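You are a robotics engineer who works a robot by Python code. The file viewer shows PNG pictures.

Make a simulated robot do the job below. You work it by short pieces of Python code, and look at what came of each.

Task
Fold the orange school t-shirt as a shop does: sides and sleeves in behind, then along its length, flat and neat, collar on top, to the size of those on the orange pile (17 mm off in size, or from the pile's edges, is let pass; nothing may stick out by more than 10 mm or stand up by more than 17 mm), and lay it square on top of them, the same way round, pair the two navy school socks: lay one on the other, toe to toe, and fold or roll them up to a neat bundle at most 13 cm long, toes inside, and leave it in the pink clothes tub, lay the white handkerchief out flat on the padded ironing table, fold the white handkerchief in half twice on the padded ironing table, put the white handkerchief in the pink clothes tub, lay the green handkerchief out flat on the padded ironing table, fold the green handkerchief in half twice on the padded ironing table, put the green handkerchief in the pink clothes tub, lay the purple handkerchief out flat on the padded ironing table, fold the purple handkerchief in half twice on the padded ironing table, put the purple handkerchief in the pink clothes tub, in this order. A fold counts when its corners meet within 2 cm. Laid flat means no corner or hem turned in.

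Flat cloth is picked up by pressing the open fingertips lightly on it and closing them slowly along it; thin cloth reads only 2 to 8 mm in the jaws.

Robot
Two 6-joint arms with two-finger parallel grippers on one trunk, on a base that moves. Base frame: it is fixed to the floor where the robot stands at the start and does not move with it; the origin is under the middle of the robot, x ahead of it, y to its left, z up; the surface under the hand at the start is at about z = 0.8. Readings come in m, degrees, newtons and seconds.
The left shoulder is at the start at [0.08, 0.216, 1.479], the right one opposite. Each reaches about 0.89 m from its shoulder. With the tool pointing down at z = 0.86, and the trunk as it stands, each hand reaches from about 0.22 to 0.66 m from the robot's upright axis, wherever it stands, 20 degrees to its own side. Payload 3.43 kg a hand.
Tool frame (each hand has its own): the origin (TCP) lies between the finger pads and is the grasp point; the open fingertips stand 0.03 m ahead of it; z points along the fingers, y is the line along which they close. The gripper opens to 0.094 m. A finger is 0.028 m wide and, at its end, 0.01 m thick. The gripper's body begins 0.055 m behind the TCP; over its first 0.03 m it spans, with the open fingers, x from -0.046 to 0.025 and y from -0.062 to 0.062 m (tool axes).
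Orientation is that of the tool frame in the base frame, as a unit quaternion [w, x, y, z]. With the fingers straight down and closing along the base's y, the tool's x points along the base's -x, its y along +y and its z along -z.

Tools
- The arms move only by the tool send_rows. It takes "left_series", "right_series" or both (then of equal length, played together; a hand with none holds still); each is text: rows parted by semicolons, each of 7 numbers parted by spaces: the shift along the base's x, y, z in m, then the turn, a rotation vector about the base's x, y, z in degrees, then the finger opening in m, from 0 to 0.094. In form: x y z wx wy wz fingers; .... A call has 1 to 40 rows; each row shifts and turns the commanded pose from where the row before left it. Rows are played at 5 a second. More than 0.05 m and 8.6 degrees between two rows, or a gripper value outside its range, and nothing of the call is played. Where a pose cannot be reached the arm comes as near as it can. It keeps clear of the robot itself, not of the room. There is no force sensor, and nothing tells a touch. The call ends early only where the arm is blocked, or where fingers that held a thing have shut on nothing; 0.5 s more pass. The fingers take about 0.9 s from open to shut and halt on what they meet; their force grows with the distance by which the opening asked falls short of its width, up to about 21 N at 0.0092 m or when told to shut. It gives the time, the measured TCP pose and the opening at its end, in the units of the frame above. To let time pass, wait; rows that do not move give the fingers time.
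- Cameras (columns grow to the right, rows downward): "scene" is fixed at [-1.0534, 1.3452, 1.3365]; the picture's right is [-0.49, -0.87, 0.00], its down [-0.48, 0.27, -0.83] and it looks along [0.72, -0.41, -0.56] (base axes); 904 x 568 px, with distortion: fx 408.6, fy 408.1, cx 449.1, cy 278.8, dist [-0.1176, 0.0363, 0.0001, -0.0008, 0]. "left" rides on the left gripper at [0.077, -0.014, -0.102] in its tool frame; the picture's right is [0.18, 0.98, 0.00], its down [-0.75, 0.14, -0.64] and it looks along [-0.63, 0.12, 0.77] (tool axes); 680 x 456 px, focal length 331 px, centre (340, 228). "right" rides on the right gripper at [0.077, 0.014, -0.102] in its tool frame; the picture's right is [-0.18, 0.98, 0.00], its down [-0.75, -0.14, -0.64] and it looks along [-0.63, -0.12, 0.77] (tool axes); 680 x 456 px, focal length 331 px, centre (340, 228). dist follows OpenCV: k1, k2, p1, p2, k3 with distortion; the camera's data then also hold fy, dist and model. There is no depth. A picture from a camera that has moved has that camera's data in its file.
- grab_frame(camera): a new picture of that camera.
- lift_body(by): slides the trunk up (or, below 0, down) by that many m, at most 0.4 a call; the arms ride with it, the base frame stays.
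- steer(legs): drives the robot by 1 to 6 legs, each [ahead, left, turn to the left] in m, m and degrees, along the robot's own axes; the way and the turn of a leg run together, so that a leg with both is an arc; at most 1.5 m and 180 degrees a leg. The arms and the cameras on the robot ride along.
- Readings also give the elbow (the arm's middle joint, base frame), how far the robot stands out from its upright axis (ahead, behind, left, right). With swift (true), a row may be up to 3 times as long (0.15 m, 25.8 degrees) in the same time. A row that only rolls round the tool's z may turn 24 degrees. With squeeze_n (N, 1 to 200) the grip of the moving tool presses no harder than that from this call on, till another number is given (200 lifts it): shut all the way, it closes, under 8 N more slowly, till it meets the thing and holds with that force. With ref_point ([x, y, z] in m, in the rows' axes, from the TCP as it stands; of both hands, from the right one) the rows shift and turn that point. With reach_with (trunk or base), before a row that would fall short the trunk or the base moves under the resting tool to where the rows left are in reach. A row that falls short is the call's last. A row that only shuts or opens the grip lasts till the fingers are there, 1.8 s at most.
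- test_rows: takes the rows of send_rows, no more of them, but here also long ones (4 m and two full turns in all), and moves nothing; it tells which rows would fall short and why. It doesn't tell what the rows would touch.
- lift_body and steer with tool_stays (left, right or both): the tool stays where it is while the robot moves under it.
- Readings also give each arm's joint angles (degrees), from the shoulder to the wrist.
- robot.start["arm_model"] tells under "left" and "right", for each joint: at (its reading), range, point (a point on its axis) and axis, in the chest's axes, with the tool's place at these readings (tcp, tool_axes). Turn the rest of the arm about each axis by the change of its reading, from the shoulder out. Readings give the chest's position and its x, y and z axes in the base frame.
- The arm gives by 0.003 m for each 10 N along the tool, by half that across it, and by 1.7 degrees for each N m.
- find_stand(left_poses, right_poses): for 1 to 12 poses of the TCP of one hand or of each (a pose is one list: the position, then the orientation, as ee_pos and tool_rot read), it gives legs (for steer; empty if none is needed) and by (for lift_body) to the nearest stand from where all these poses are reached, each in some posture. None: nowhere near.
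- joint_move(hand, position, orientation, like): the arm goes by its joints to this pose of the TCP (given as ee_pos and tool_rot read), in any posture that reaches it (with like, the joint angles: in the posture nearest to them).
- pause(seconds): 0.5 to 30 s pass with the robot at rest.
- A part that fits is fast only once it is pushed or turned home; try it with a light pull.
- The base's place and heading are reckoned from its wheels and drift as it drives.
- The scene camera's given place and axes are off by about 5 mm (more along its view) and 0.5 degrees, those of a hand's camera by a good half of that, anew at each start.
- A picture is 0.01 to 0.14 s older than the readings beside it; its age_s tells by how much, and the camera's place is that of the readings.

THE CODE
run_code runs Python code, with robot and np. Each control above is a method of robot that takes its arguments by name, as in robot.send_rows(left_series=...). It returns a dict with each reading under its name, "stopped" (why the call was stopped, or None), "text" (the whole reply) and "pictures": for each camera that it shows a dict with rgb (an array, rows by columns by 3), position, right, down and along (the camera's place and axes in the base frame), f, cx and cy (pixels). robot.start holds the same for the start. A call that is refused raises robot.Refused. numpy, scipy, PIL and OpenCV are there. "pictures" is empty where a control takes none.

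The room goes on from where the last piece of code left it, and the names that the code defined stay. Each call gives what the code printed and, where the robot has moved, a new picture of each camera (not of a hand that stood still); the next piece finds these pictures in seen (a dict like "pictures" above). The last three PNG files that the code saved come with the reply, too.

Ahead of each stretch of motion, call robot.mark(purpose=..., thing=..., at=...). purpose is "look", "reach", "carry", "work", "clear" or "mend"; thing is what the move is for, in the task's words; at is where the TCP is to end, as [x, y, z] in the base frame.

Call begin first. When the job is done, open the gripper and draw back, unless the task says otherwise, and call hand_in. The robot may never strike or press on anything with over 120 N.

Request:
begin()

```text
The code runs in /workdir/runs/start0.
clock: 0.0
left_ee_pos: [0.5419, 0.2883, 1.0478]
left_tool_rot: [0.0, 0.0, 1.0, -0.001]
left_width: 0.0941
left_joint angles: [9.0, 20.8, 0.0, 94.0, 0.1, -114.8, -9.0]
left_elbow: [0.242, 0.241, 1.154]
right_ee_pos: [0.5501, -0.1549, 1.0097]
right_tool_rot: [0.0, 0.0, 1.0, 0.0]
right_width: 0.0941
right_joint angles: [-7.4, 20.3, 0.0, 87.7, 0.0, -108.0, 7.4]
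right_elbow: [0.239, -0.195, 1.152]
trunk travel left (down, up): [-0.811, 0.029]
robot x, y, heading: [-0.0021, 0.0014, -0.2]
stands out: [0.6, 0.33, 0.35, 0.3]
chest position: [0.0004, -0.0, 1.479]
chest axes: [[1.0, 0.0, -0.0003], [0.0, 1.0, 0.0], [0.0003, 0.0, 1.0]]
at 0 s; pictures: scene, right, left
```

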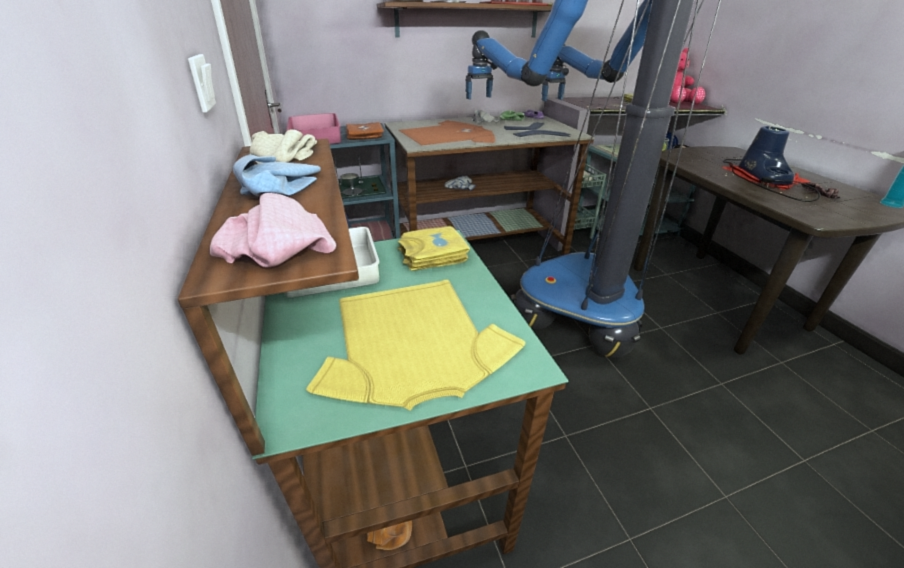

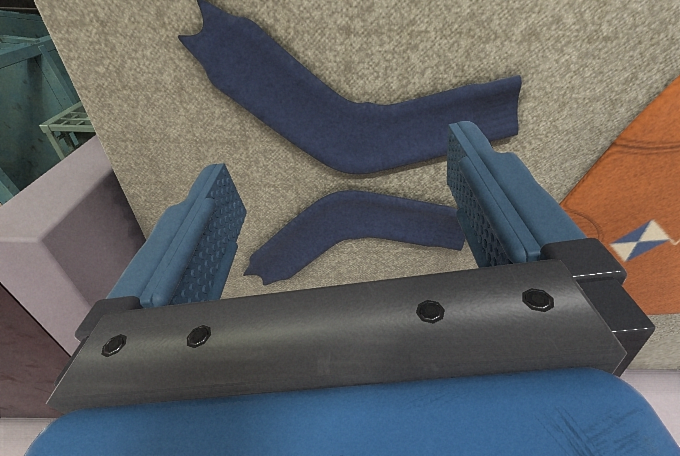

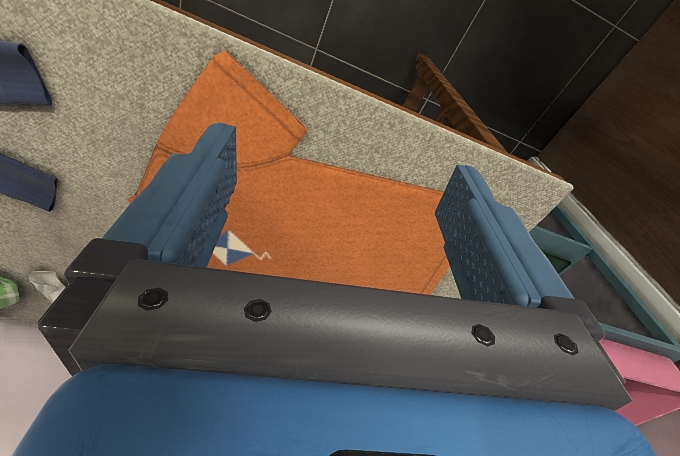

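```python
import numpy as np, cv2, os, json
from PIL import Image
s=robot.start
for k,v in s.items():
    if k not in('pictures',): print(k, ':', v)
for c,p in s['pictures'].items():
    print(c,{k:v for k,v in p.items() if k!='rgb'})
im=Image.fromarray(s['pictures']['scene']['rgb'])
im.crop((270,70,630,250)).resize((1800,900),Image.LANCZOS).save('a.png')
print(os.getcwd(), os.listdir('.'))
```

```text
stopped : None
text : clock: 0.0
left_ee_pos: [0.5419, 0.2883, 1.0478]
left_tool_rot: [0.0, 0.0, 1.0, -0.001]
left_width: 0.0941
left_joint angles: [9.0, 20.8, 0.0, 94.0, 0.1, -114.8, -9.0]
left_elbow: [0.242, 0.241, 1.154]
right_ee_pos: [0.5501, -0.1549, 1.0097]
right_tool_rot: [0.0, 0.0, 1.0, 0.0]
right_width: 0.0941
right_joint angles: [-7.4, 20.3, 0.0, 87.7, 0.0, -108.0, 7.4]
right_elbow: [0.239, -0.195, 1.152]
trunk travel left (down, up): [-0.811, 0.029]
robot x, y, heading: [-0.0021, 0.0014, -0.2]
stands out: [0.6, 0.33, 0.35, 0.3]
chest position: [0.0004, -0.0, 1.479]
chest axes: [[1.0, 0.0, -0.0003], [0.0, 1.0, 0.0], [0.0003, 0.0, 1.0]]
clock : 0.0
left_ee_pos : [0.5419, 0.2883, 1.0478]
left_tool_rot : [0.0, 0.0, 1.0, -0.001]
left_width : 0.0941
left_joint angles : [9.0, 20.8, 0.0, 94.0, 0.1, -114.8, -9.0]
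left_elbow : [0.242, 0.241, 1.154]
right_ee_pos : [0.5501, -0.1549, 1.0097]
right_tool_rot : [0.0, 0.0, 1.0, 0.0]
right_width : 0.0941
right_joint angles : [-7.4, 20.3, 0.0, 87.7, 0.0, -108.0, 7.4]
right_elbow : [0.239, -0.195, 1.152]
trunk travel left (down, up) : [-0.811, 0.029]
robot x, y, heading : [-0.0021, 0.0014, -0.2]
stands out : [0.6, 0.33, 0.35, 0.3]
chest position : [0.0004, -0.0, 1.479]
chest axes : [[1.0, 0.0, -0.0003], [0.0, 1.0, 0.0], [0.0003, 0.0, 1.0]]
arm_model : {'left': {'at': [8.98, 20.84, 0.0, 93.96, 0.09, -114.79, -8.99], 'range': [[-107.0, 107.0], [-66.0, 124.0], [0.0, 0.0], [2.0, 147.0], [-164.0, 164.0], [-115.0, 115.0], [-172.0, 172.0]], 'point': [[0.0796, 0.2156, 0.1021], [0.0796, 0.2156, 0.0002], [0.1178, 0.2216, -0.1014], [0.2412, 0.2411, -0.3253], [0.3477, 0.2579, -0.3162], [0.5413, 0.2885, -0.2256], [0.5413, 0.2884, -0.2956]], 'axis': [[-0.0003, 0.0, 1.0], [0.1561, -0.9877, 0.0], [0.0, 0.0, 0.0], [0.1561, -0.9877, 0.0], [-0.8966, -0.1417, -0.4197], [0.1554, -0.9878, 0.0014], [-0.0006, 0.0013, 1.0]], 'slides': [False, False, False, False, False, False, False], 'tcp': [0.5414, 0.2883, -0.4306], 'tool_axes': [[-1.0, 0.0008, -0.0006], [0.0008, 1.0, -0.0013], [0.0006, -0.0013, -1.0]]}, 'right': {'at': [-7.36, 20.28, 0.0, 87.75, 0.0, -108.02, 7.38], 'range': [[-107.0, 107.0], [-66.0, 124.0], [0.0, 0.0], [2.0, 147.0], [-164.0, 164.0], [-115.0, 115.0], [-172.0, 172.0]], 'point': [[0.0796, -0.2157, 0.1021], [0.0796, -0.2157, 0.0002], [0.117, -0.2108, -0.1018], [0.2387, -0.1951, -0.3269], [0.3459, -0.1813, -0.3306], [0.5495, -0.155, -0.2637], [0.5496, -0.155, -0.3337]], 'axis': [[0.0003, 0.0, -1.0], [0.1281, -0.9918, 0.0], [0.0, 0.0, 0.0], [0.1281, -0.9918, 0.0], [0.943, 0.1218, 0.3097], [0.1281, -0.9918, 0.0], [0.0003, 0.0001, -1.0]], 'slides': [False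, False, False, False, False, False, False], 'tcp': [0.5496, -0.155, -0.4687], 'tool_axes': [[-1.0, 0.0003, -0.0003], [0.0003, 1.0, 0.0001], [0.0003, 0.0001, -1.0]]}}
scene {'position': array([-1.0534,  1.3452,  1.3365]), 'right': array([-0.4911, -0.8711,  0.    ]), 'down': array([-0.4845,  0.2731, -0.8311]), 'along': array([ 0.724 , -0.4081, -0.5561]), 'f': 408.6, 'cx': 449.1, 'cy': 278.8, 'fy': 408.1, 'dist': array([-1.176e-01,  3.630e-02,  1.000e-04, -8.000e-04,  0.000e+00]), 'model': 'radial', 'age_s': 0.135}
right {'position': array([ 0.4735, -0.1409,  1.1108]), 'right': array([ 0.1855,  0.9826, -0.001 ]), 'down': array([ 0.7547, -0.1417,  0.6407]), 'along': array([ 0.6293, -0.1196, -0.7678]), 'f': 330.9, 'cx': 340.0, 'cy': 228.0, 'age_s': 0.121}
left {'position': array([0.4652, 0.2734, 1.1487]), 'right': array([-0.1822,  0.9832, -0.0021]), 'down': array([0.7551, 0.1413, 0.6402]), 'along': array([ 0.6298,  0.1151, -0.7682]), 'f': 330.9, 'cx': 340.0, 'cy': 228.0, 'age_s': 0.137}
/workdir/runs/start0 ['now.json', '.link', '.new', 'a.png', '.mark', '.shown', 'printed.txt', 'pics']
at 0 s; pictures: a.png
```

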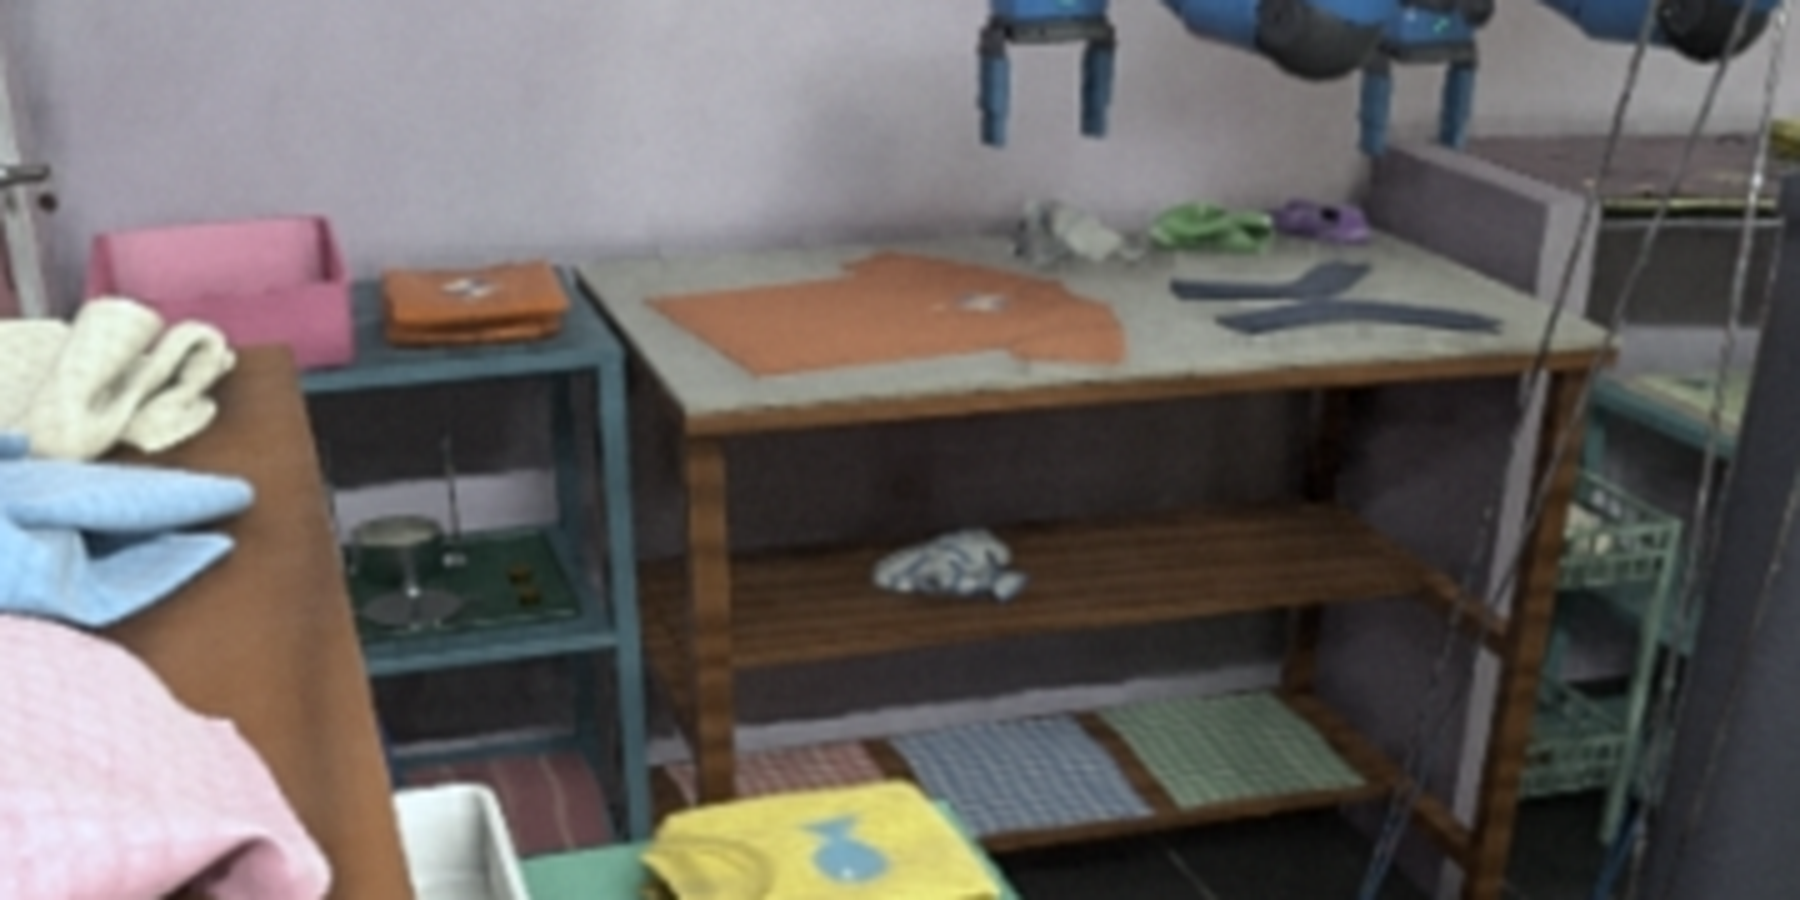

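```python
from scipy.spatial.transform import Rotation as Rot
def camR(p): return np.array([p['right'],p['down'],p['along']],float)
def proj(p,P):
    P=np.asarray(P,float); sh=P.shape[:-1]
    Q=(P.reshape(-1,3)-np.array(p['position']))@camR(p).T
    z=Q[:,2]; x=Q[:,0]/z; y=Q[:,1]/z
    r2=x*x+y*y
    if 'dist' in p and p['dist'] is not None:
        k1,k2,p1,p2,k3=p['dist']
        rad=1+k1*r2+k2*r2**2+k3*r2**3
        x,y=x*rad+2*p1*x*y+p2*(r2+2*x*x), y*rad+p1*(r2+2*y*y)+2*p2*x*y
    u=p['f']*x+p['cx']; v=p.get('fy',p['f'])*y+p['cy']
    u[z<=0.01]=-1e4
    return np.stack([u,v],-1).reshape(sh+(2,))
def ray(p,u,v):
    x=(u-p['cx'])/p['f']; y=(v-p['cy'])/p.get('fy',p['f'])
    if 'dist' in p and p['dist'] is not None:
        K=np.array([[p['f'],0,p['cx']],[0,p.get('fy',p['f']),p['cy']],[0,0,1]])
        x,y=cv2.undistortPointsIter(np.array([[[u,v]]],float),K,np.array(p['dist']),None,None,(3,100,1e-9))[0,0]
    d=camR(p).T@np.array([x,y,1.]); return d/np.linalg.norm(d)
def hit(p,u,v,z):
    d=ray(p,u,v); o=np.array(p['position']); return o+d*(z-o[2])/d[2]
def tri(*obs):
    A=np.zeros((3,3));b=np.zeros(3)
    for p,u,v in obs:
        d=ray(p,u,v);M=np.eye(3)-np.outer(d,d);A+=M;b+=M@np.array(p['position'])
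    X=np.linalg.solve(A,b)
    return X,[np.round(proj(p,X)-[u,v],1) for p,u,v in obs]
def ortho(p,z,xr,yr,res=0.001,grid=0.05,fn=None):
    # picture: up = +x, left = +y
    xs=np.arange(xr[1],xr[0],-res); ys=np.arange(yr[1],yr[0],-res)
    X,Y=np.meshgrid(xs,ys,indexing='ij')
    uv=proj(p,np.stack([X,Y,np.full_like(X,z)],-1)).astype(np.float32)
    im=cv2.remap(np.ascontiguousarray(p['rgb']),uv[...,0],uv[...,1],cv2.INTER_CUBIC)
    if grid:
        ov=im.copy()
        for x in np.arange(np.ceil(xr[0]/grid)*grid,xr[1],grid):
            r=int(round((xr[1]-x)/res)); cv2.line(ov,(0,r),(im.shape[1],r),(0,255,255),1)
        for y in np.arange(np.ceil(yr[0]/grid)*grid,yr[1],grid):
            c=int(round((yr[1]-y)/res)); cv2.line(ov,(c,0),(c,im.shape[0]),(0,255,255),1)
        im=cv2.addWeighted(ov,0.35,im,0.65,0)
        for x in np.arange(np.ceil(xr[0]/grid)*grid,xr[1],grid):
            r=int(round((xr[1]-x)/res)); cv2.putText(im,'%.2f'%x,(2,r-2),0,0.4,(255,255,0),1)
        for y in np.arange(np.ceil(yr[0]/grid)*grid,yr[1],grid):
            c=int(round((yr[1]-y)/res)); cv2.putText(im,'%.2f'%y,(c+2,12),0,0.4,(255,255,0),1)
    if fn: Image.fromarray(im).save(fn)
    return im
P0=s['pictures']
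ortho(P0['scene'],0.8,(0.2,1.1),(-0.6,1.2),0.00125,0.1,'a.png')
ortho(P0['left'],0.8,(0.2,1.1),(-0.6,1.2),0.00125,0.1,'b.png')
ortho(P0['right'],0.8,(0.2,1.1),(-0.6,1.2),0.00125,0.1,'c.png')
print(tri((P0['left'],235,245),(P0['right'],641,240)))
print(tri((P0['left'],52,104),(P0['right'],517,135)))
print(tri((P0['left'],52,210),(P0['right'],463,250)))
```

```text
(array([0.81761488, 0.18173499, 0.79625556]), [array([-0.4,  1.9]), array([-0.3, -2.2])])
(array([0.63861835, 0.00240569, 0.80555688]), [array([0., 1.]), array([-0., -1.])])
(array([ 0.78203596, -0.04325795,  0.81038394]), [array([-0.2,  0.7]), array([-0.1, -0.7])])
at 0 s; pictures: a.png, b.png, c.png
```

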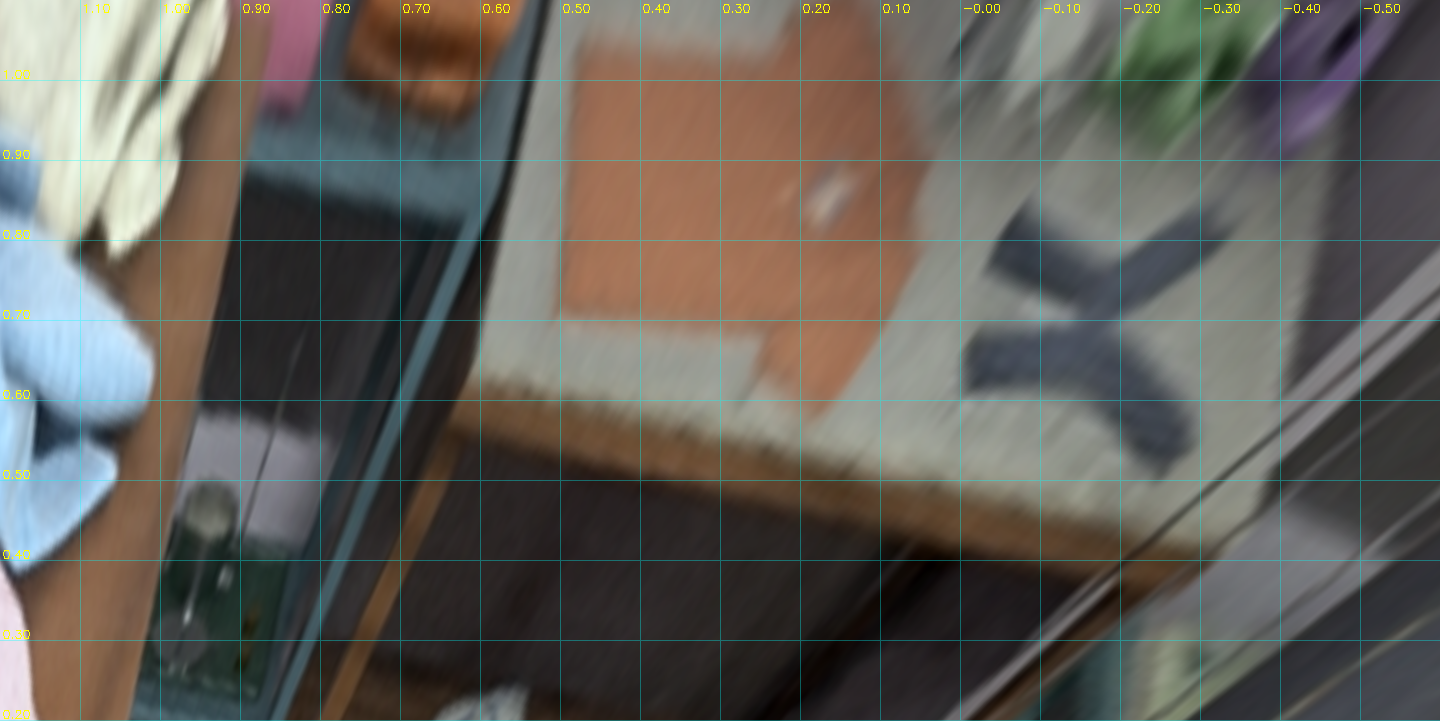

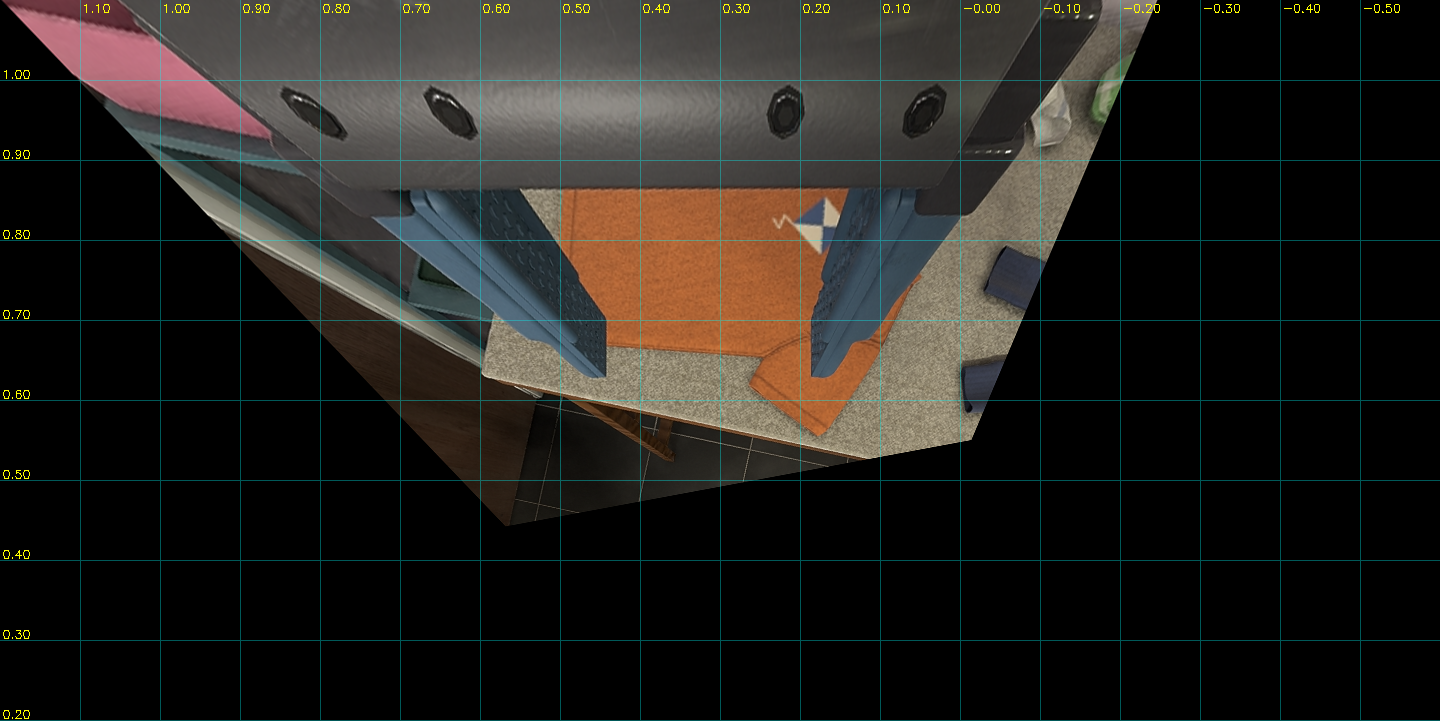

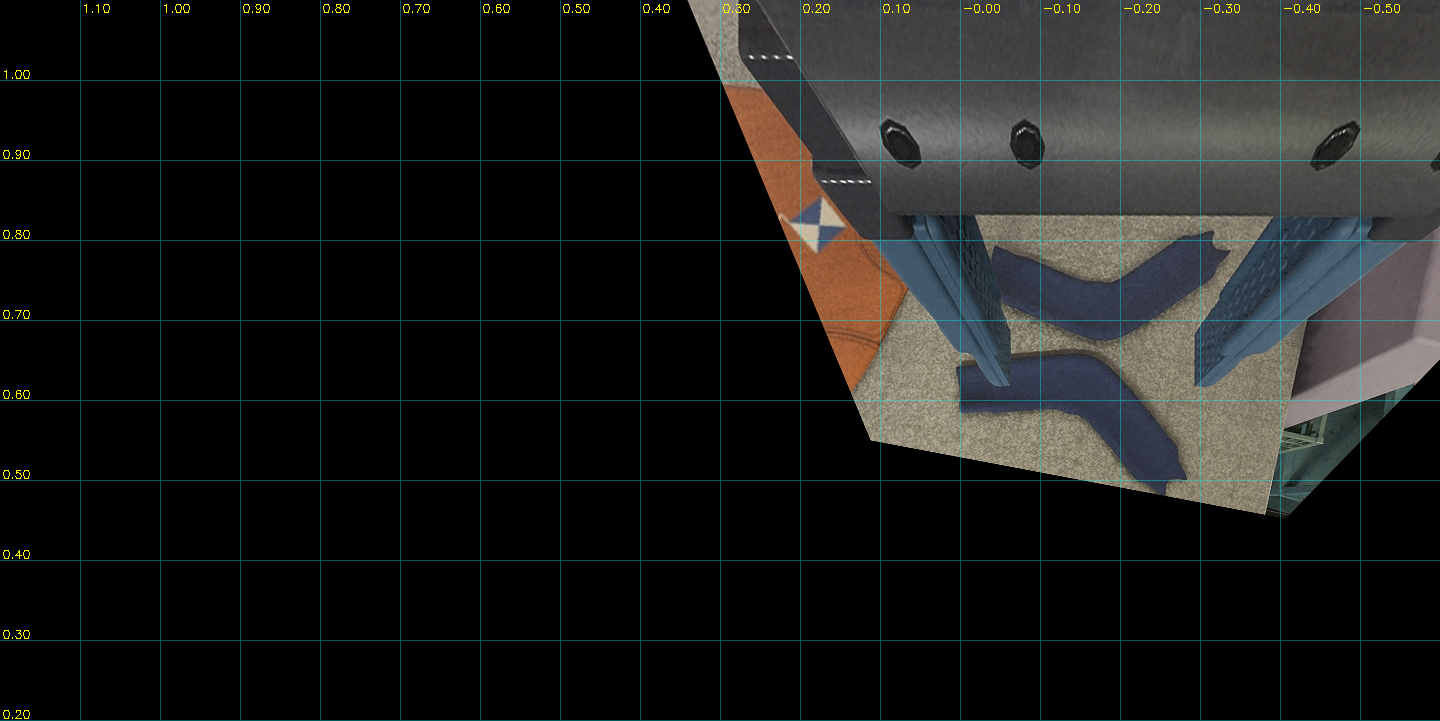

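```python
a=hit(P0['left'],573,186,0.8); b=hit(P0['left'],156,1,0.8)
print(a,b,np.degrees(np.arctan2(*(a-b)[:2])))
a2=hit(P0['right'],36,3,0.8); b2=hit(P0['right'],140,230,0.8); print(a2,b2,np.degrees(np.arctan2(*(b2-a2)[1::-1])))
TH=np.radians(-12.0)
RT=np.array([[np.cos(TH),-np.sin(TH),0],[np.sin(TH),np.cos(TH),0],[0,0,1]])
def toT(P): return np.asarray(P,float)@RT
def toB(P): return np.asarray(P,float)@RT.T
np.set_printoptions(precision=4,suppress=True,linewidth=160)
sc=P0['scene']
for z in (0.7,0.75,0.8):
    print(z,[toT(hit(sc,u,v,z))[:2] for u,v in [(567,382),(465,240),(255,458)]])
print('leg foot',toT(hit(sc,508,552,0)))
print('base',[toT(hit(sc,u,v,0.0))[:2] for u,v in [(535,333),(615,358)]],[toT(hit(sc,u,v,0.22))[:2] for u,v in [(521,280),(550,260),(580,253),(643,305),(620,322)]])
print('table',[toT(hit(sc,u,v,0.8))[:2] for u,v in [(408,153),(386,123),(592,138),(545,116)]])
print('shelf',[toT(hit(sc,u,v,0.78))[:2] for u,v in [(394,140),(330,145),(384,123)]])
print('door',[toT(hit(P0['left'],u,v,0.0))[:2] for u,v in [(680,3),(535,160)]])
im=Image.fromarray(sc['rgb'])
im.crop((480,200,680,380)).resize((1000,900),Image.LANCZOS).save('a.png')
im.crop((280,100,400,160)).resize((1440,720),Image.LANCZOS).save('b.png')
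```

```text
[0.63143418 0.59691424 0.8       ] [0.52680701 0.12060337 0.8       ] 12.388919400904825
[ 0.45946886 -0.3802209   0.8       ] [ 0.68593656 -0.43176053  0.8       ] -12.821031258716342
0.7 [array([-0.8401,  0.6949]), array([-0.2   ,  0.6942]), array([-0.8368,  1.3019])]
0.75 [array([-0.877 ,  0.7265]), array([-0.2872,  0.7258]), array([-0.874 ,  1.2858])]
0.8 [array([-0.9139,  0.758 ]), array([-0.3744,  0.7575]), array([-0.9111,  1.2697])]
leg foot [-0.8739  0.7732  0.    ]
base [array([0.009 , 0.2385]), array([-0.267 , -0.0384])] [array([0.1663, 0.2637]), array([0.2933, 0.0312]), array([ 0.3105, -0.1668]), array([-0.1916, -0.1885]), array([-0.2601, -0.0074])]
table [array([0.4781, 0.7289]), array([1.1052, 0.72  ]), array([ 0.4861, -0.2423]), array([ 1.0201, -0.2611])]
shelf [array([0.7945, 0.7336]), array([0.8154, 1.0561]), array([1.1996, 0.7173])]
door [array([0.1283, 1.3093]), array([0.6798, 1.2914])]
at 0 s; pictures: a.png, b.png
```

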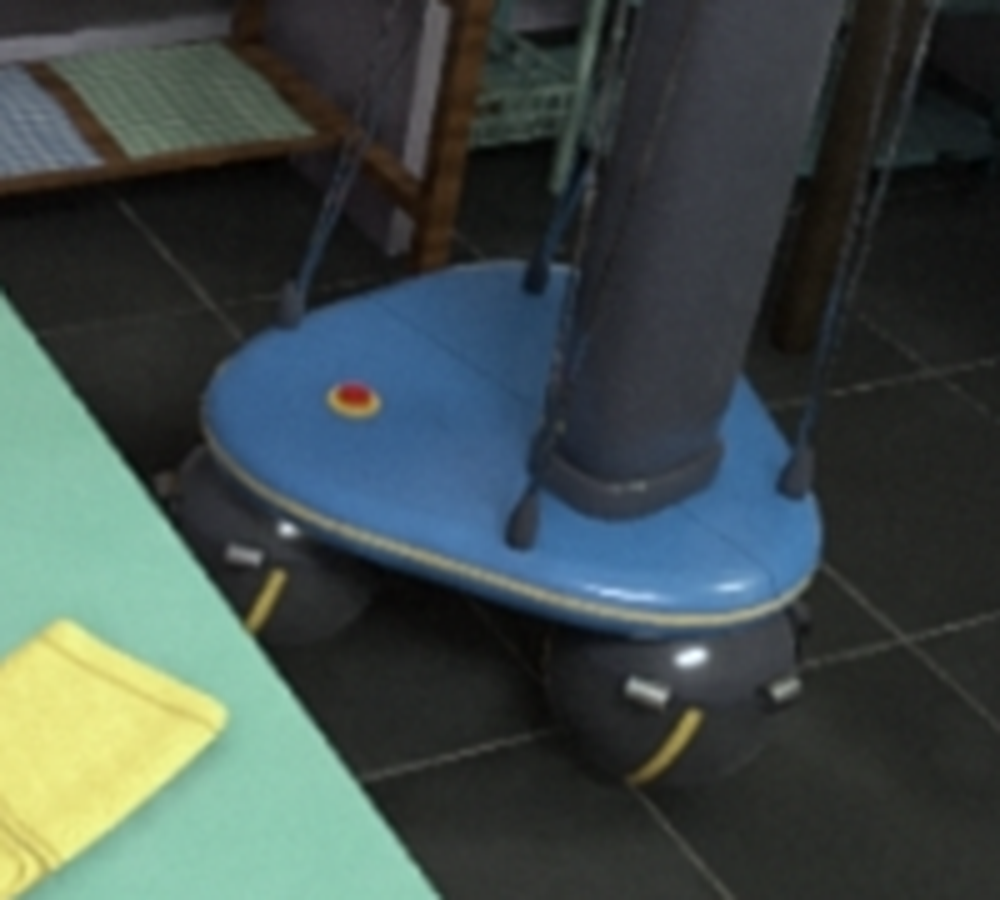

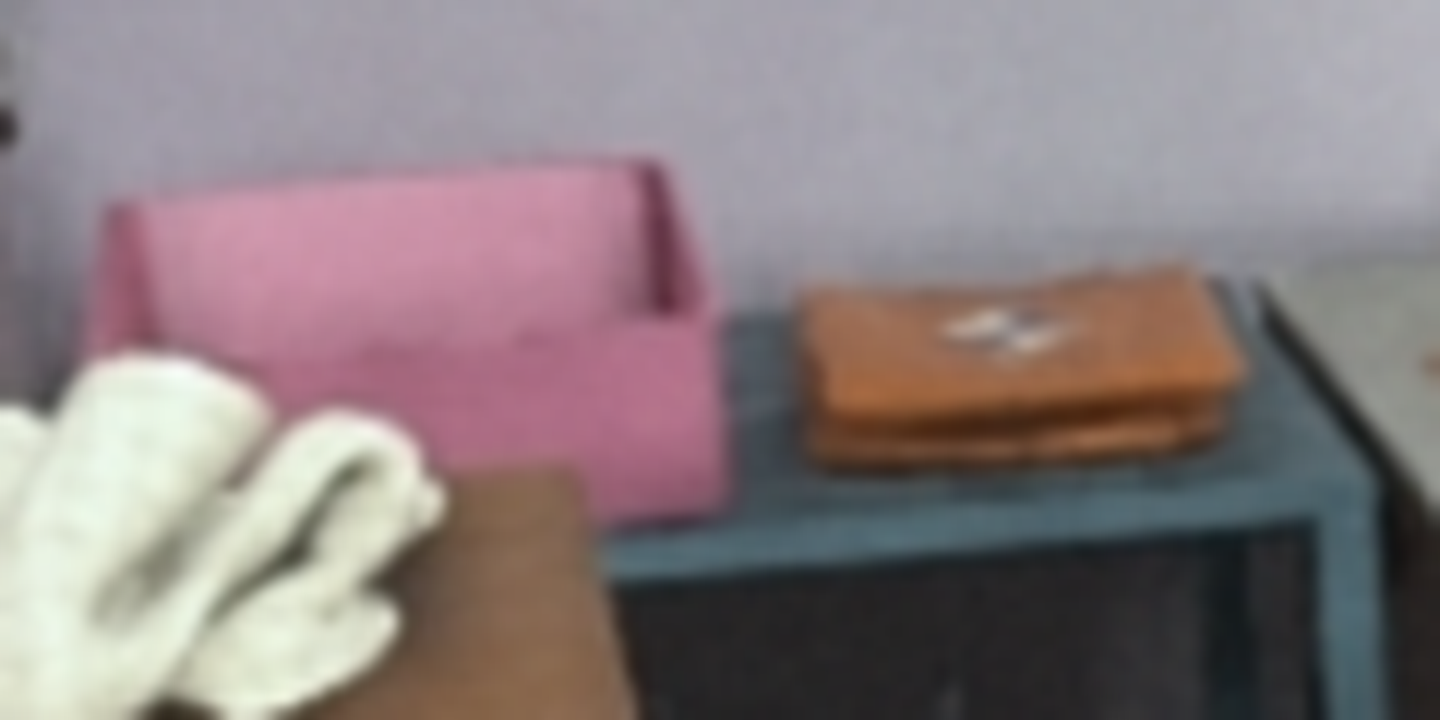

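```python
from scipy.optimize import least_squares
from scipy.spatial.transform import Slerp
TH=np.radians(-12.4)
RT=np.array([[np.cos(TH),-np.sin(TH),0],[np.sin(TH),np.cos(TH),0],[0,0,1]])
AM=s['arm_model']
def fk(h,q):
    m=AM[h]; R=np.eye(3); t=np.zeros(3); pts=[]
    for i in range(7):
        a=np.array(m['axis'][i]); p=np.array(m['point'][i]); pts.append(R@p+t)
        if np.linalg.norm(a)<.5: continue
        Ri=Rot.from_rotvec(a/np.linalg.norm(a)*np.radians(q[i]-m['at'][i])).as_matrix()
        t=t+R@(p-Ri@p); R=R@Ri
    return R@np.array(m['tcp'])+t, R@np.array(m['tool_axes']).T, pts
IDX=[0,1,3,4,5,6]
def ik(h,pT,RTool,base,q0=None):
    # base=(xT,yT,headingT deg,chest z); pose in table frame
    Rb=Rot.from_euler('z',base[2],degrees=True).as_matrix()
    p=Rb.T@(np.array(pT)-[base[0],base[1],base[3]]); R=Rb.T@RTool
    rg=np.array(AM[h]['range'])[IDX]
    if q0 is None: q0=[0,30,0,70,0,-100,0]
    def f(x):
        q=np.zeros(7);q[IDX]=x;a,b,_=fk(h,q)
        return np.r_[(a-p)*1000,np.degrees(Rot.from_matrix(b@R.T).as_rotvec())*3]
    r=least_squares(f,np.clip(np.array(q0,float)[IDX],rg[:,0]+.01,rg[:,1]-.01),bounds=(rg[:,0],rg[:,1]))
    q=np.zeros(7);q[IDX]=r.x
    return q,np.linalg.norm(r.fun)
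R0=np.diag([-1.,1,-1])
def ori(yaw=0,tilt=0,tdir=None):
    # table frame. yaw: turn about vertical (camera looks toward this heading); tilt: fingertips lean toward heading tdir
    if tdir is None: tdir=yaw
    d=np.radians(tdir); ax=np.array([np.sin(d),-np.cos(d),0])
    return Rot.from_rotvec(ax*np.radians(tilt)).as_matrix()@Rot.from_euler('z',yaw,degrees=True).as_matrix()@R0
def q2R(q): return Rot.from_quat([q[1],q[2],q[3],q[0]]).as_matrix()
def R2q(R):
    x=Rot.from_matrix(R).as_quat(); return [float(x[3]),float(x[0]),float(x[1]),float(x[2])]
ST={'r':s}
def pose(h,r=None):
    r=r or ST['r']; return toT(r[h+'_ee_pos']), RT.T@q2R(r[h+'_tool_rot']), r[h+'_width']
def basepose(r=None):
    r=r or ST['r']; x,y,hd=r['robot x, y, heading']; c=toT(r['chest position'])
    return (c[0],c[1],hd-np.degrees(TH),c[2])
def camT(p):
    q=dict(p)
    for k in('position','right','down','along'): q[k]=toT(p[k])
    return q
def status():
    r=ST['r']
    for h in('left','right'):
        p,R,w=pose(h); print(h,p,'z-axis',R[:,2].round(3),'yaw %.1f'%np.degrees(np.arctan2(-R[0,1],R[1,1])),'w',w,'q',r[h+'_joint angles'])
    print('base',np.round(basepose(),4),'t',r['clock'],'stopped',r['stopped'])
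status()
print(ori(0,20)[:,2])
b=(0.17,0.42,0,1.479)
for p,R in [((0.75,0.75,1.10),ori(20,10)),((0.72,0.72,1.15),ori(20,15)),((0.78,0.8,1.08),ori(15,5))]:
    print(ik('left',p,R,b))
for p,R in [((0.55,0.35,1.2),ori(0,10)),((0.5,0.35,1.15),ori(0,10)),((0.6,0.2,1.15),ori(45,15))]:
    print(ik('right',p,R,b))
C0={k:camT(v) for k,v in P0.items()}
ortho(C0['left'],0.8,(0.45,1.15),(-0.3,0.8),0.001,0.05,'a.png');ortho(C0['right'],0.8,(0.45,1.15),(-0.3,0.8),0.001,0.05,'b.png');
```

```text
left [0.4674 0.3979 1.0478] z-axis [ 0.    -0.002 -1.   ] yaw 12.4 w 0.0941 q [9.0, 20.8, 0.0, 94.0, 0.1, -114.8, -9.0]
right [ 0.5705 -0.0332  1.0097] z-axis [ 0.  0. -1.] yaw 12.4 w 0.0941 q [-7.4, 20.3, 0.0, 87.7, 0.0, -108.0, 7.4]
base [ 0.0004  0.0001 12.2     1.479 ] t 0.0 stopped None
[ 0.342   0.     -0.9397]
(array([  12.3472,   25.2313,    0.    ,   96.3168,   -1.4237, -111.6414,    7.0107]), np.float64(2.3473455858954355e-13))
(array([   8.9128,   20.1308,    0.    ,  112.6164,   -3.2852, -115.    ,    9.1746]), np.float64(10.466129556630472))
(array([  17.2948,   33.292 ,    0.    ,   79.2394,    0.2098, -107.547 ,   -2.2248]), np.float64(5.221310801716189e-12))
(array([ -29.3734,   -2.776 ,    0.    ,  146.1563,   -6.9733, -115.    ,   24.1253]), np.float64(66.24495720107699))
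(array([ -34.3098,  -10.895 ,    0.    ,  147.    ,   -6.9869, -115.    ,   29.6199]), np.float64(43.20966782219648))
(array([   8.1072,   -0.6494,    0.    ,  136.7398,   15.0413, -115.    ,  -43.1861]), np.float64(37.49478403845744))
at 0 s; pictures: a.png, b.png
```

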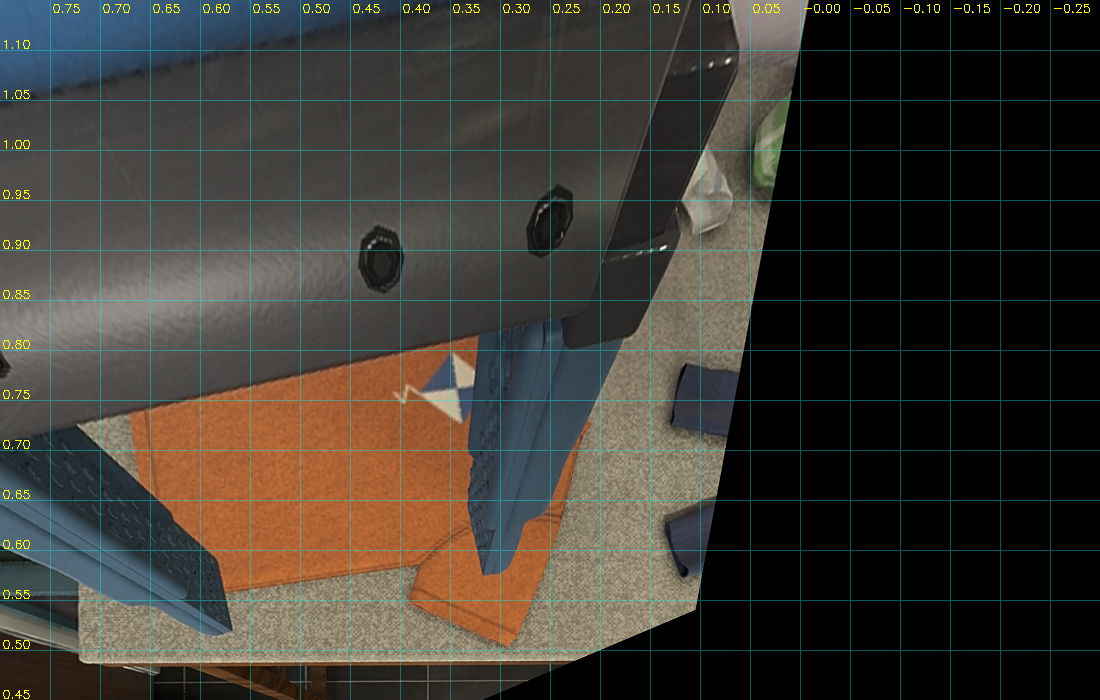

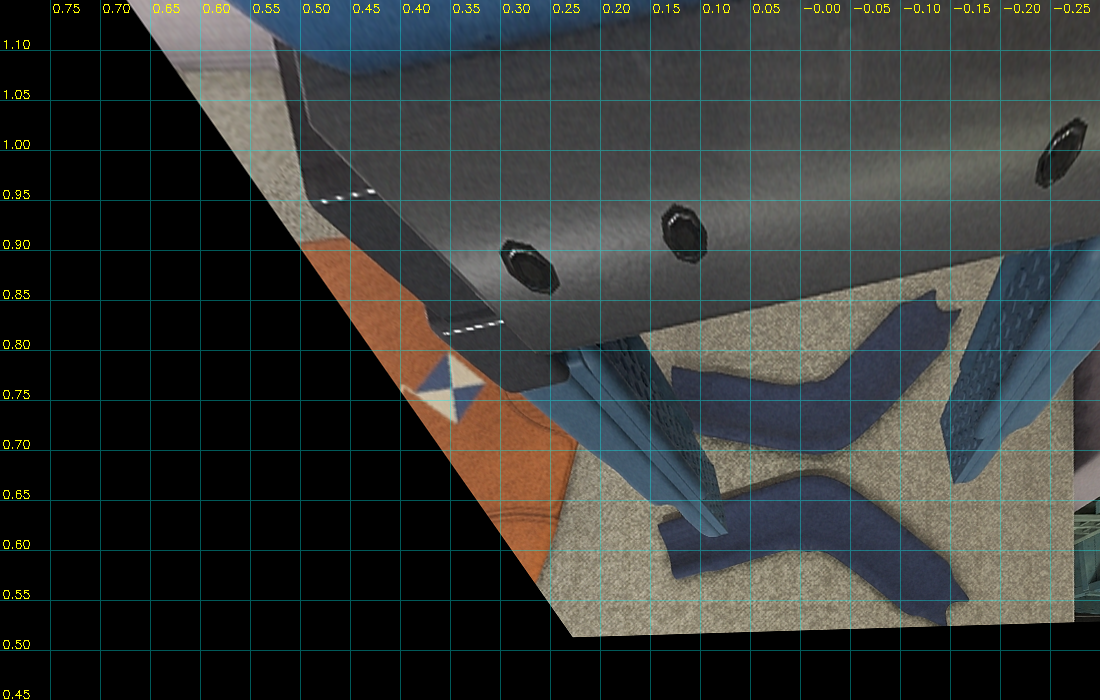

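```python
CMD={}
def sync():
    for h in('left','right'): CMD[h]=pose(h)
sync()
def mkrows(h,wps,counts):
    p0,Ra,w0=CMD[h]; rows=[]; 
    for (p1,Rb,w1),n in zip(wps,counts):
        p1=p0 if p1 is None else np.array(p1,float); Rb=Ra if Rb is None else Rb; w1=w0 if w1 is None else w1
        rv=Rot.from_matrix(Rb@Ra.T).as_rotvec()
        for i in range(1,n+1):
            rows.append(np.r_[toB(p1-p0)/n,np.degrees(toB(rv))/n,min(0.094,max(0,w0+(w1-w0)*i/n))])
        p0,Ra,w0=p1,Rb,w1
    return rows,(p0,Ra,w0)
def need(h,wps,v,wv):
    p0,Ra,w0=CMD[h]; out=[]
    for k,(p1,Rb,w1) in enumerate(wps):
        p1=p0 if p1 is None else np.array(p1,float); Rb=Ra if Rb is None else Rb
        vv=v[k] if np.ndim(v) else v
        out.append(max(1,int(np.ceil(np.linalg.norm(p1-p0)/vv-1e-6)),int(np.ceil(np.degrees(Rot.from_matrix(Rb@Ra.T).magnitude())/wv-1e-6))))
        p0,Ra=p1,Rb
    return out
def txt(rows): return '; '.join(' '.join('%.5f'%x for x in r) for r in rows)
LOG=[]
def move(L=None,R=None,v=0.04,wv=8.0,n=None,test=False,**kw):
    W={h:w for h,w in(('left',L),('right',R)) if w is not None}
    cnt=np.max([need(h,w,v,wv) for h,w in W.items()],axis=0)
    if n is not None: cnt=np.maximum(cnt,n)
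    rr={h:mkrows(h,w,cnt) for h,w in W.items()}
    N=int(cnt.sum())
    if test:
        r=robot.test_rows(**{h+'_series':txt(rr[h][0][:40]) for h in W}); print(N,'rows:',r['text'][:900]); return r
    k=int(np.ceil(N/40)); sz=int(np.ceil(N/k))
    for i in range(0,N,sz):
        r=robot.send_rows(**{h+'_series':txt(rr[h][0][i:i+sz]) for h in W},**kw)
        ST['r']=r; LOG.append(r['text'])
        if r['stopped']:
            print('STOPPED',r['stopped']); sync(); return r
    for h in W:
        CMD[h]=rr[h][1]; p,Rm,w=pose(h)
        print(h,'at',p,'err mm',((p-CMD[h][0])*1000).round(1),'deg %.1f'%np.degrees(Rot.from_matrix(Rm@CMD[h][1].T).magnitude()),'w %.4f'%w)
    return r
def mark(purpose,thing,at): robot.mark(purpose=purpose,thing=thing,at=[float(x) for x in toB(at)])
def leg(x,y,hd,frm=None):
    b=frm or basepose(); d=Rot.from_euler('z',-b[2],degrees=True).apply([x-b[0],y-b[1],0])[:2]; th=np.radians(hd-b[2])
    if abs(th)>1e-6:
        V=np.array([[np.sin(th),-(1-np.cos(th))],[1-np.cos(th),np.sin(th)]])/th; d=np.linalg.solve(V,d)
    return [float(d[0]),float(d[1]),float(np.degrees(th))]
def drive(*targets,**kw):
    legs=[];frm=None
    for t in targets: legs.append(leg(*t,frm=frm)); frm=t
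    r=robot.steer(legs=legs,**kw); ST['r']=r; LOG.append(r['text']); sync(); status(); return r
def lift(by,**kw):
    r=robot.lift_body(by=by,**kw); ST['r']=r; LOG.append(r['text']); sync(); status(); return r
PICS=[]
def grab(c):
    r=robot.grab_frame(camera=c); p=camT(r['pictures'][c]); p['name']=c; PICS.append(p); return p
# gripper masks (open)
MASK={}
m=np.ones((456,680),np.uint8); cv2.fillPoly(m,[np.array([(0,456),(45,400),(75,325),(100,300),(165,208),(205,165),(226,162),(248,210),(226,295),(472,263),(446,180),(448,120),(472,118),(520,152),(570,236),(602,238),(656,325),(630,375),(680,440),(680,456)])],0); MASK['right']=m
MASK['left']=m[:,::-1].copy()
CAM={'left':([0.077,-0.014,-0.102],C0['left']),'right':([0.077,0.014,-0.102],C0['right'])}
REL={}
for h in CAM:
    p,Rm,_=pose(h,s); c=C0[h]; REL[h]=(Rm.T@(c['position']-p),camR(c)@Rm)
def vcam(h,p,Rm):
    A=REL[h][1]@Rm.T
    return dict(position=np.array(p)+Rm@REL[h][0],right=A[0],down=A[1],along=A[2],f=330.9,cx=340,cy=228)
def vis(h,p,Rm,pts):
    uv=proj(vcam(h,p,Rm),pts); u=uv[:,0].round().astype(int); v=uv[:,1].round().astype(int)
    ok=(u>5)&(u<675)&(v>5)&(v<450); o=np.zeros(len(pts),bool); o[ok]=MASK[h][v[ok],u[ok]]>0; return o
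def gridpts(xr,yr,z,n=9): return np.array([(x,y,z) for x in np.linspace(*xr,n) for y in np.linspace(*yr,n)])
def findlook(h,pts,b,box,yawr,N=4000,top=5,seed=0,tmax=25):
    rng=np.random.default_rng(seed); c=[]
    for i in range(N):
        p=np.array([rng.uniform(*x) for x in box]); a=(rng.uniform(*yawr),rng.uniform(0,tmax),rng.uniform(-180,180))
        c.append((vis(h,p,ori(*a),pts).mean()-0.001*a[1],p,a))
    c.sort(key=lambda t:-t[0]); k=0
    for sc_,p,a in c[:600]:
        q,e=ik(h,p,ori(*a),b)
        if e<0.5:
            print(round(sc_,2),p.round(3),np.round(a),q.round()); k+=1
            if k>=top: break
b=(0.19,0.42,0,1.479)
shirt=np.array([(0.55,0.65,.8),(0.87,0.69,.8),(0.71,0.67,.8),(0.586,0.38,.8),(0.91,0.43,.8),(1.0,0.35,.8),(1.03,0.33,.8),(0.72,0.22,.8),(0.83,0.24,.8),(0.64,0.24,.8),(0.92,0.28,.8),(0.505,0.29,.8),(0.75,0.45,.8),(0.89,0.55,.8),(.57,.52,.8)])
findlook('right',shirt,b,[(0.55,0.9),(0.05,0.45),(1.0,1.2)],(0,100))
findlook('left',gridpts((0.8,1.07),(0.76,1.02),0.82),b,[(0.6,0.9),(0.6,0.9),(1.0,1.2)],(-20,60))
```

```text
0.92 [0.883 0.15  1.171] [94. 13. 72.] [   9.   50.    0.   64.   14. -111.  -98.]
0.92 [0.589 0.202 1.044] [79. 16. 62.] [  10.   -5.    0.  125.   17. -114.  -82.]
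0.91 [0.64  0.104 1.077] [98. 23. 39.] [  26.    3.    0.  120.   23. -112. -114.]
0.86 [0.855 0.166 1.142] [88.  8. 92.] [   7.   45.    0.   68.    9. -115.  -91.]
0.85 [0.868 0.105 1.138] [95. 15. 67.] [  14.   46.    0.   65.   16. -108. -104.]
0.99 [0.853 0.714 1.102] [ 25.  15. 111.] [   3.   46.    0.   59.  -15. -109.   18.]
0.99 [0.809 0.899 1.163] [ -2.   2. -58.] [  27.   49.    0.   66.    2. -115.  -28.]
0.98 [0.73  0.814 1.09 ] [-9. 18. 26.] [  20.   18.    0.  105.   -2. -105.  -30.]
0.98 [0.73  0.73  1.069] [14. 21. 56.] [   5.   14.    0.  105.  -17. -105.    3.]
0.98 [0.654 0.778 1.131] [ 1. 21. 28.] [  19.    8.    0.  127.   -3. -114.  -20.]
at 0 s; pictures: none, as the robot has not moved
```

```python
mark('reach','orange school t-shirt',(0.76,0.42,1.0))
r=drive((0.19,0.42,0))
print(r['text'])
b=basepose()
print(ik('left',(0.80,0.86,1.10),ori(0,4),b), ik('right',(0.75,0.15,1.12),ori(88,18,60),b))
print(vis('right',(0.75,0.15,1.12),ori(88,18,60),shirt))
```

```text
left [0.7238 0.7101 1.049 ] z-axis [ 0.  0. -1.] yaw -0.0 w 0.0941 q [9.0, 20.8, 0.0, 94.0, 0.1, -114.8, -9.0]
right [0.7327 0.2668 1.0099] z-axis [-0.     0.002 -1.   ] yaw 0.1 w 0.0941 q [-7.3, 20.3, 0.0, 87.7, 0.0, -108.0, 7.4]
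base [0.1825 0.4205 0.2    1.479 ] t 3.0 stopped None
clock: 3.0
left_ee_pos: [0.8594, 0.5381, 1.049]
left_tool_rot: [0.0, 0.108, 0.994, 0.0]
left_width: 0.0941
left_joint angles: [9.0, 20.8, 0.0, 94.0, 0.1, -114.8, -9.0]
left_elbow: [0.557, 0.557, 1.154]
right_ee_pos: [0.7729, 0.1032, 1.0099]
right_tool_rot: [0.0, 0.107, 0.994, 0.001]
right_width: 0.0941
right_joint angles: [-7.3, 20.3, 0.0, 87.7, 0.0, -108.0, 7.4]
right_elbow: [0.462, 0.132, 1.152]
trunk travel left (down, up): [-0.811, 0.029]
robot x, y, heading: [0.2699, 0.3749, -12.2]
stands out: [0.6, 0.41, 0.35, 0.38]
chest position: [0.2685, 0.3715, 1.479]
chest axes: [[0.977, -0.2133, 0.0007], [0.2133, 0.977, 0.0015], [-0.001, -0.0013, 1.0]]
(array([  22.8983,   39.8025,    0.    ,   71.3164,    1.6422, -107.4431,  -22.5575]), np.float64(3.5627643754233306e-13)) (array([  13.9203,   23.526 ,    0.    ,  100.563 ,   19.8299, -115.    ,  -91.4989]), np.float64(8.932961575204908))
[False  True  True  True  True  True  True False  True  True  True  True  True  True False]
at 3 s; pictures: scene, right, left
```

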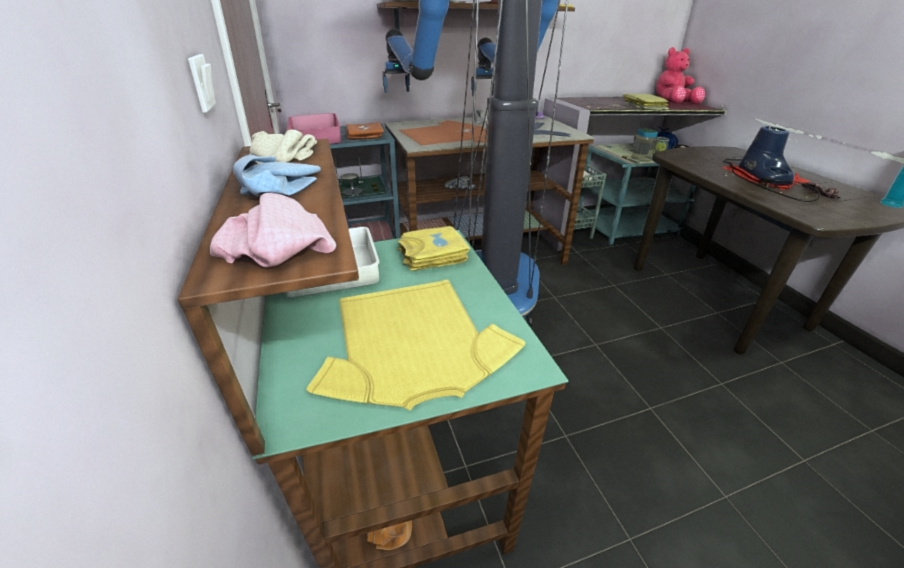

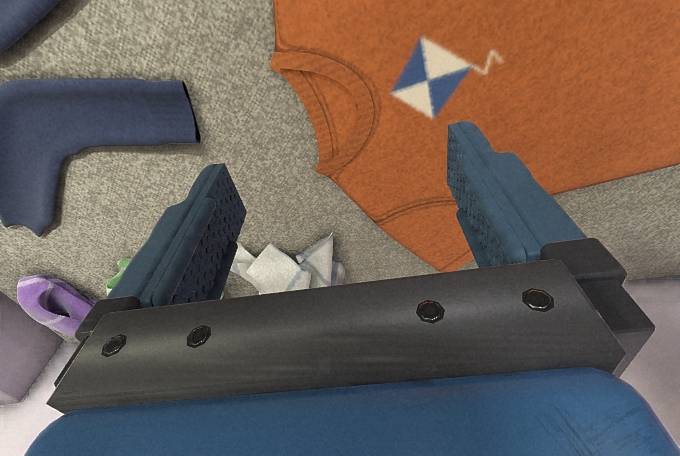

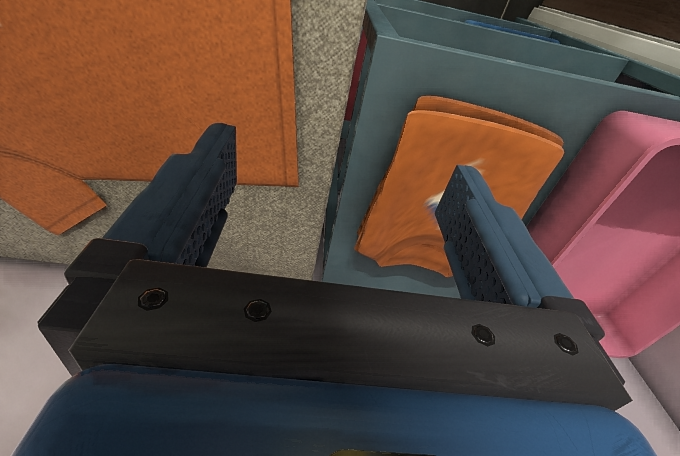

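```python
l1=grab('left'); r1=grab('right'); s1=grab('scene')
print(l1['position'],r1['position'])
def mosaic(ps,z,xr,yr,res=0.001,grid=0.05,fn=None):
    xs=np.arange(xr[1],xr[0],-res); ys=np.arange(yr[1],yr[0],-res)
    X,Y=np.meshgrid(xs,ys,indexing='ij'); G=np.stack([X,Y,np.full_like(X,z)],-1)
    out=np.zeros(X.shape+(3,),np.uint8); best=np.full(X.shape,1e9)
    for p in ps:
        uv=proj(p,G).astype(np.float32)
        im=cv2.remap(np.ascontiguousarray(p['rgb']),uv[...,0],uv[...,1],cv2.INTER_CUBIC)
        mk=cv2.remap(p.get('mask',MASK[p['name']]),uv[...,0],uv[...,1],cv2.INTER_NEAREST)
        d=np.linalg.norm(G-p['position'],axis=-1); sel=(mk>0)&(d<best)
        out[sel]=im[sel]; best[sel]=d[sel]
    im=out
    if grid:
        ov=im.copy()
        for x in np.arange(np.ceil(xr[0]/grid)*grid,xr[1],grid):
            r=int(round((xr[1]-x)/res)); cv2.line(ov,(0,r),(im.shape[1],r),(0,255,255),1)
        for y in np.arange(np.ceil(yr[0]/grid)*grid,yr[1],grid):
            c=int(round((yr[1]-y)/res)); cv2.line(ov,(c,0),(c,im.shape[0]),(0,255,255),1)
        im=cv2.addWeighted(ov,0.3,im,0.7,0)
        for x in np.arange(np.ceil(xr[0]/grid)*grid,xr[1],grid):
            r=int(round((xr[1]-x)/res)); cv2.putText(im,'%.2f'%x,(2,r-2),0,0.4,(255,255,0),1)
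        for y in np.arange(np.ceil(yr[0]/grid)*grid,yr[1],grid):
            c=int(round((yr[1]-y)/res)); cv2.putText(im,'%.2f'%y,(c+2,12),0,0.4,(255,255,0),1)
    if fn: Image.fromarray(im).save(fn)
    return im
for k in C0: C0[k]['name']=k
mosaic([C0['left'],C0['right'],l1,r1],0.8,(0.45,1.15),(-0.3,1.3),0.001,0.05,'a.png')
def crop(p,box,k=3,fn='b.png'):
    im=Image.fromarray(p['rgb']).crop(box); im=im.resize((int(im.width*k),int(im.height*k)),Image.LANCZOS); im.save(fn)
crop(l1,(330,60,610,310),4)
print(tri((r1,422,36),(C0['right'],653,221)),tri((r1,432,118),(C0['right'],628,261)))
print(tri((l1,60,235),(r1,445,272)))
```

```text
[0.647  0.6952 1.1497] [0.6559 0.2808 1.1107]
(array([0.7201, 0.3348, 0.8101]), [array([-0.8,  2.3]), array([ 1.4, -1. ])]) (array([0.787 , 0.3427, 0.8111]), [array([ 0.2, -0.5]), array([-0.2,  0.3])])
(array([1.0216, 0.3617, 0.796 ]), [array([ 0.3, -0.9]), array([0.1, 0.9])])
at 3 s; pictures: a.png, b.png
```

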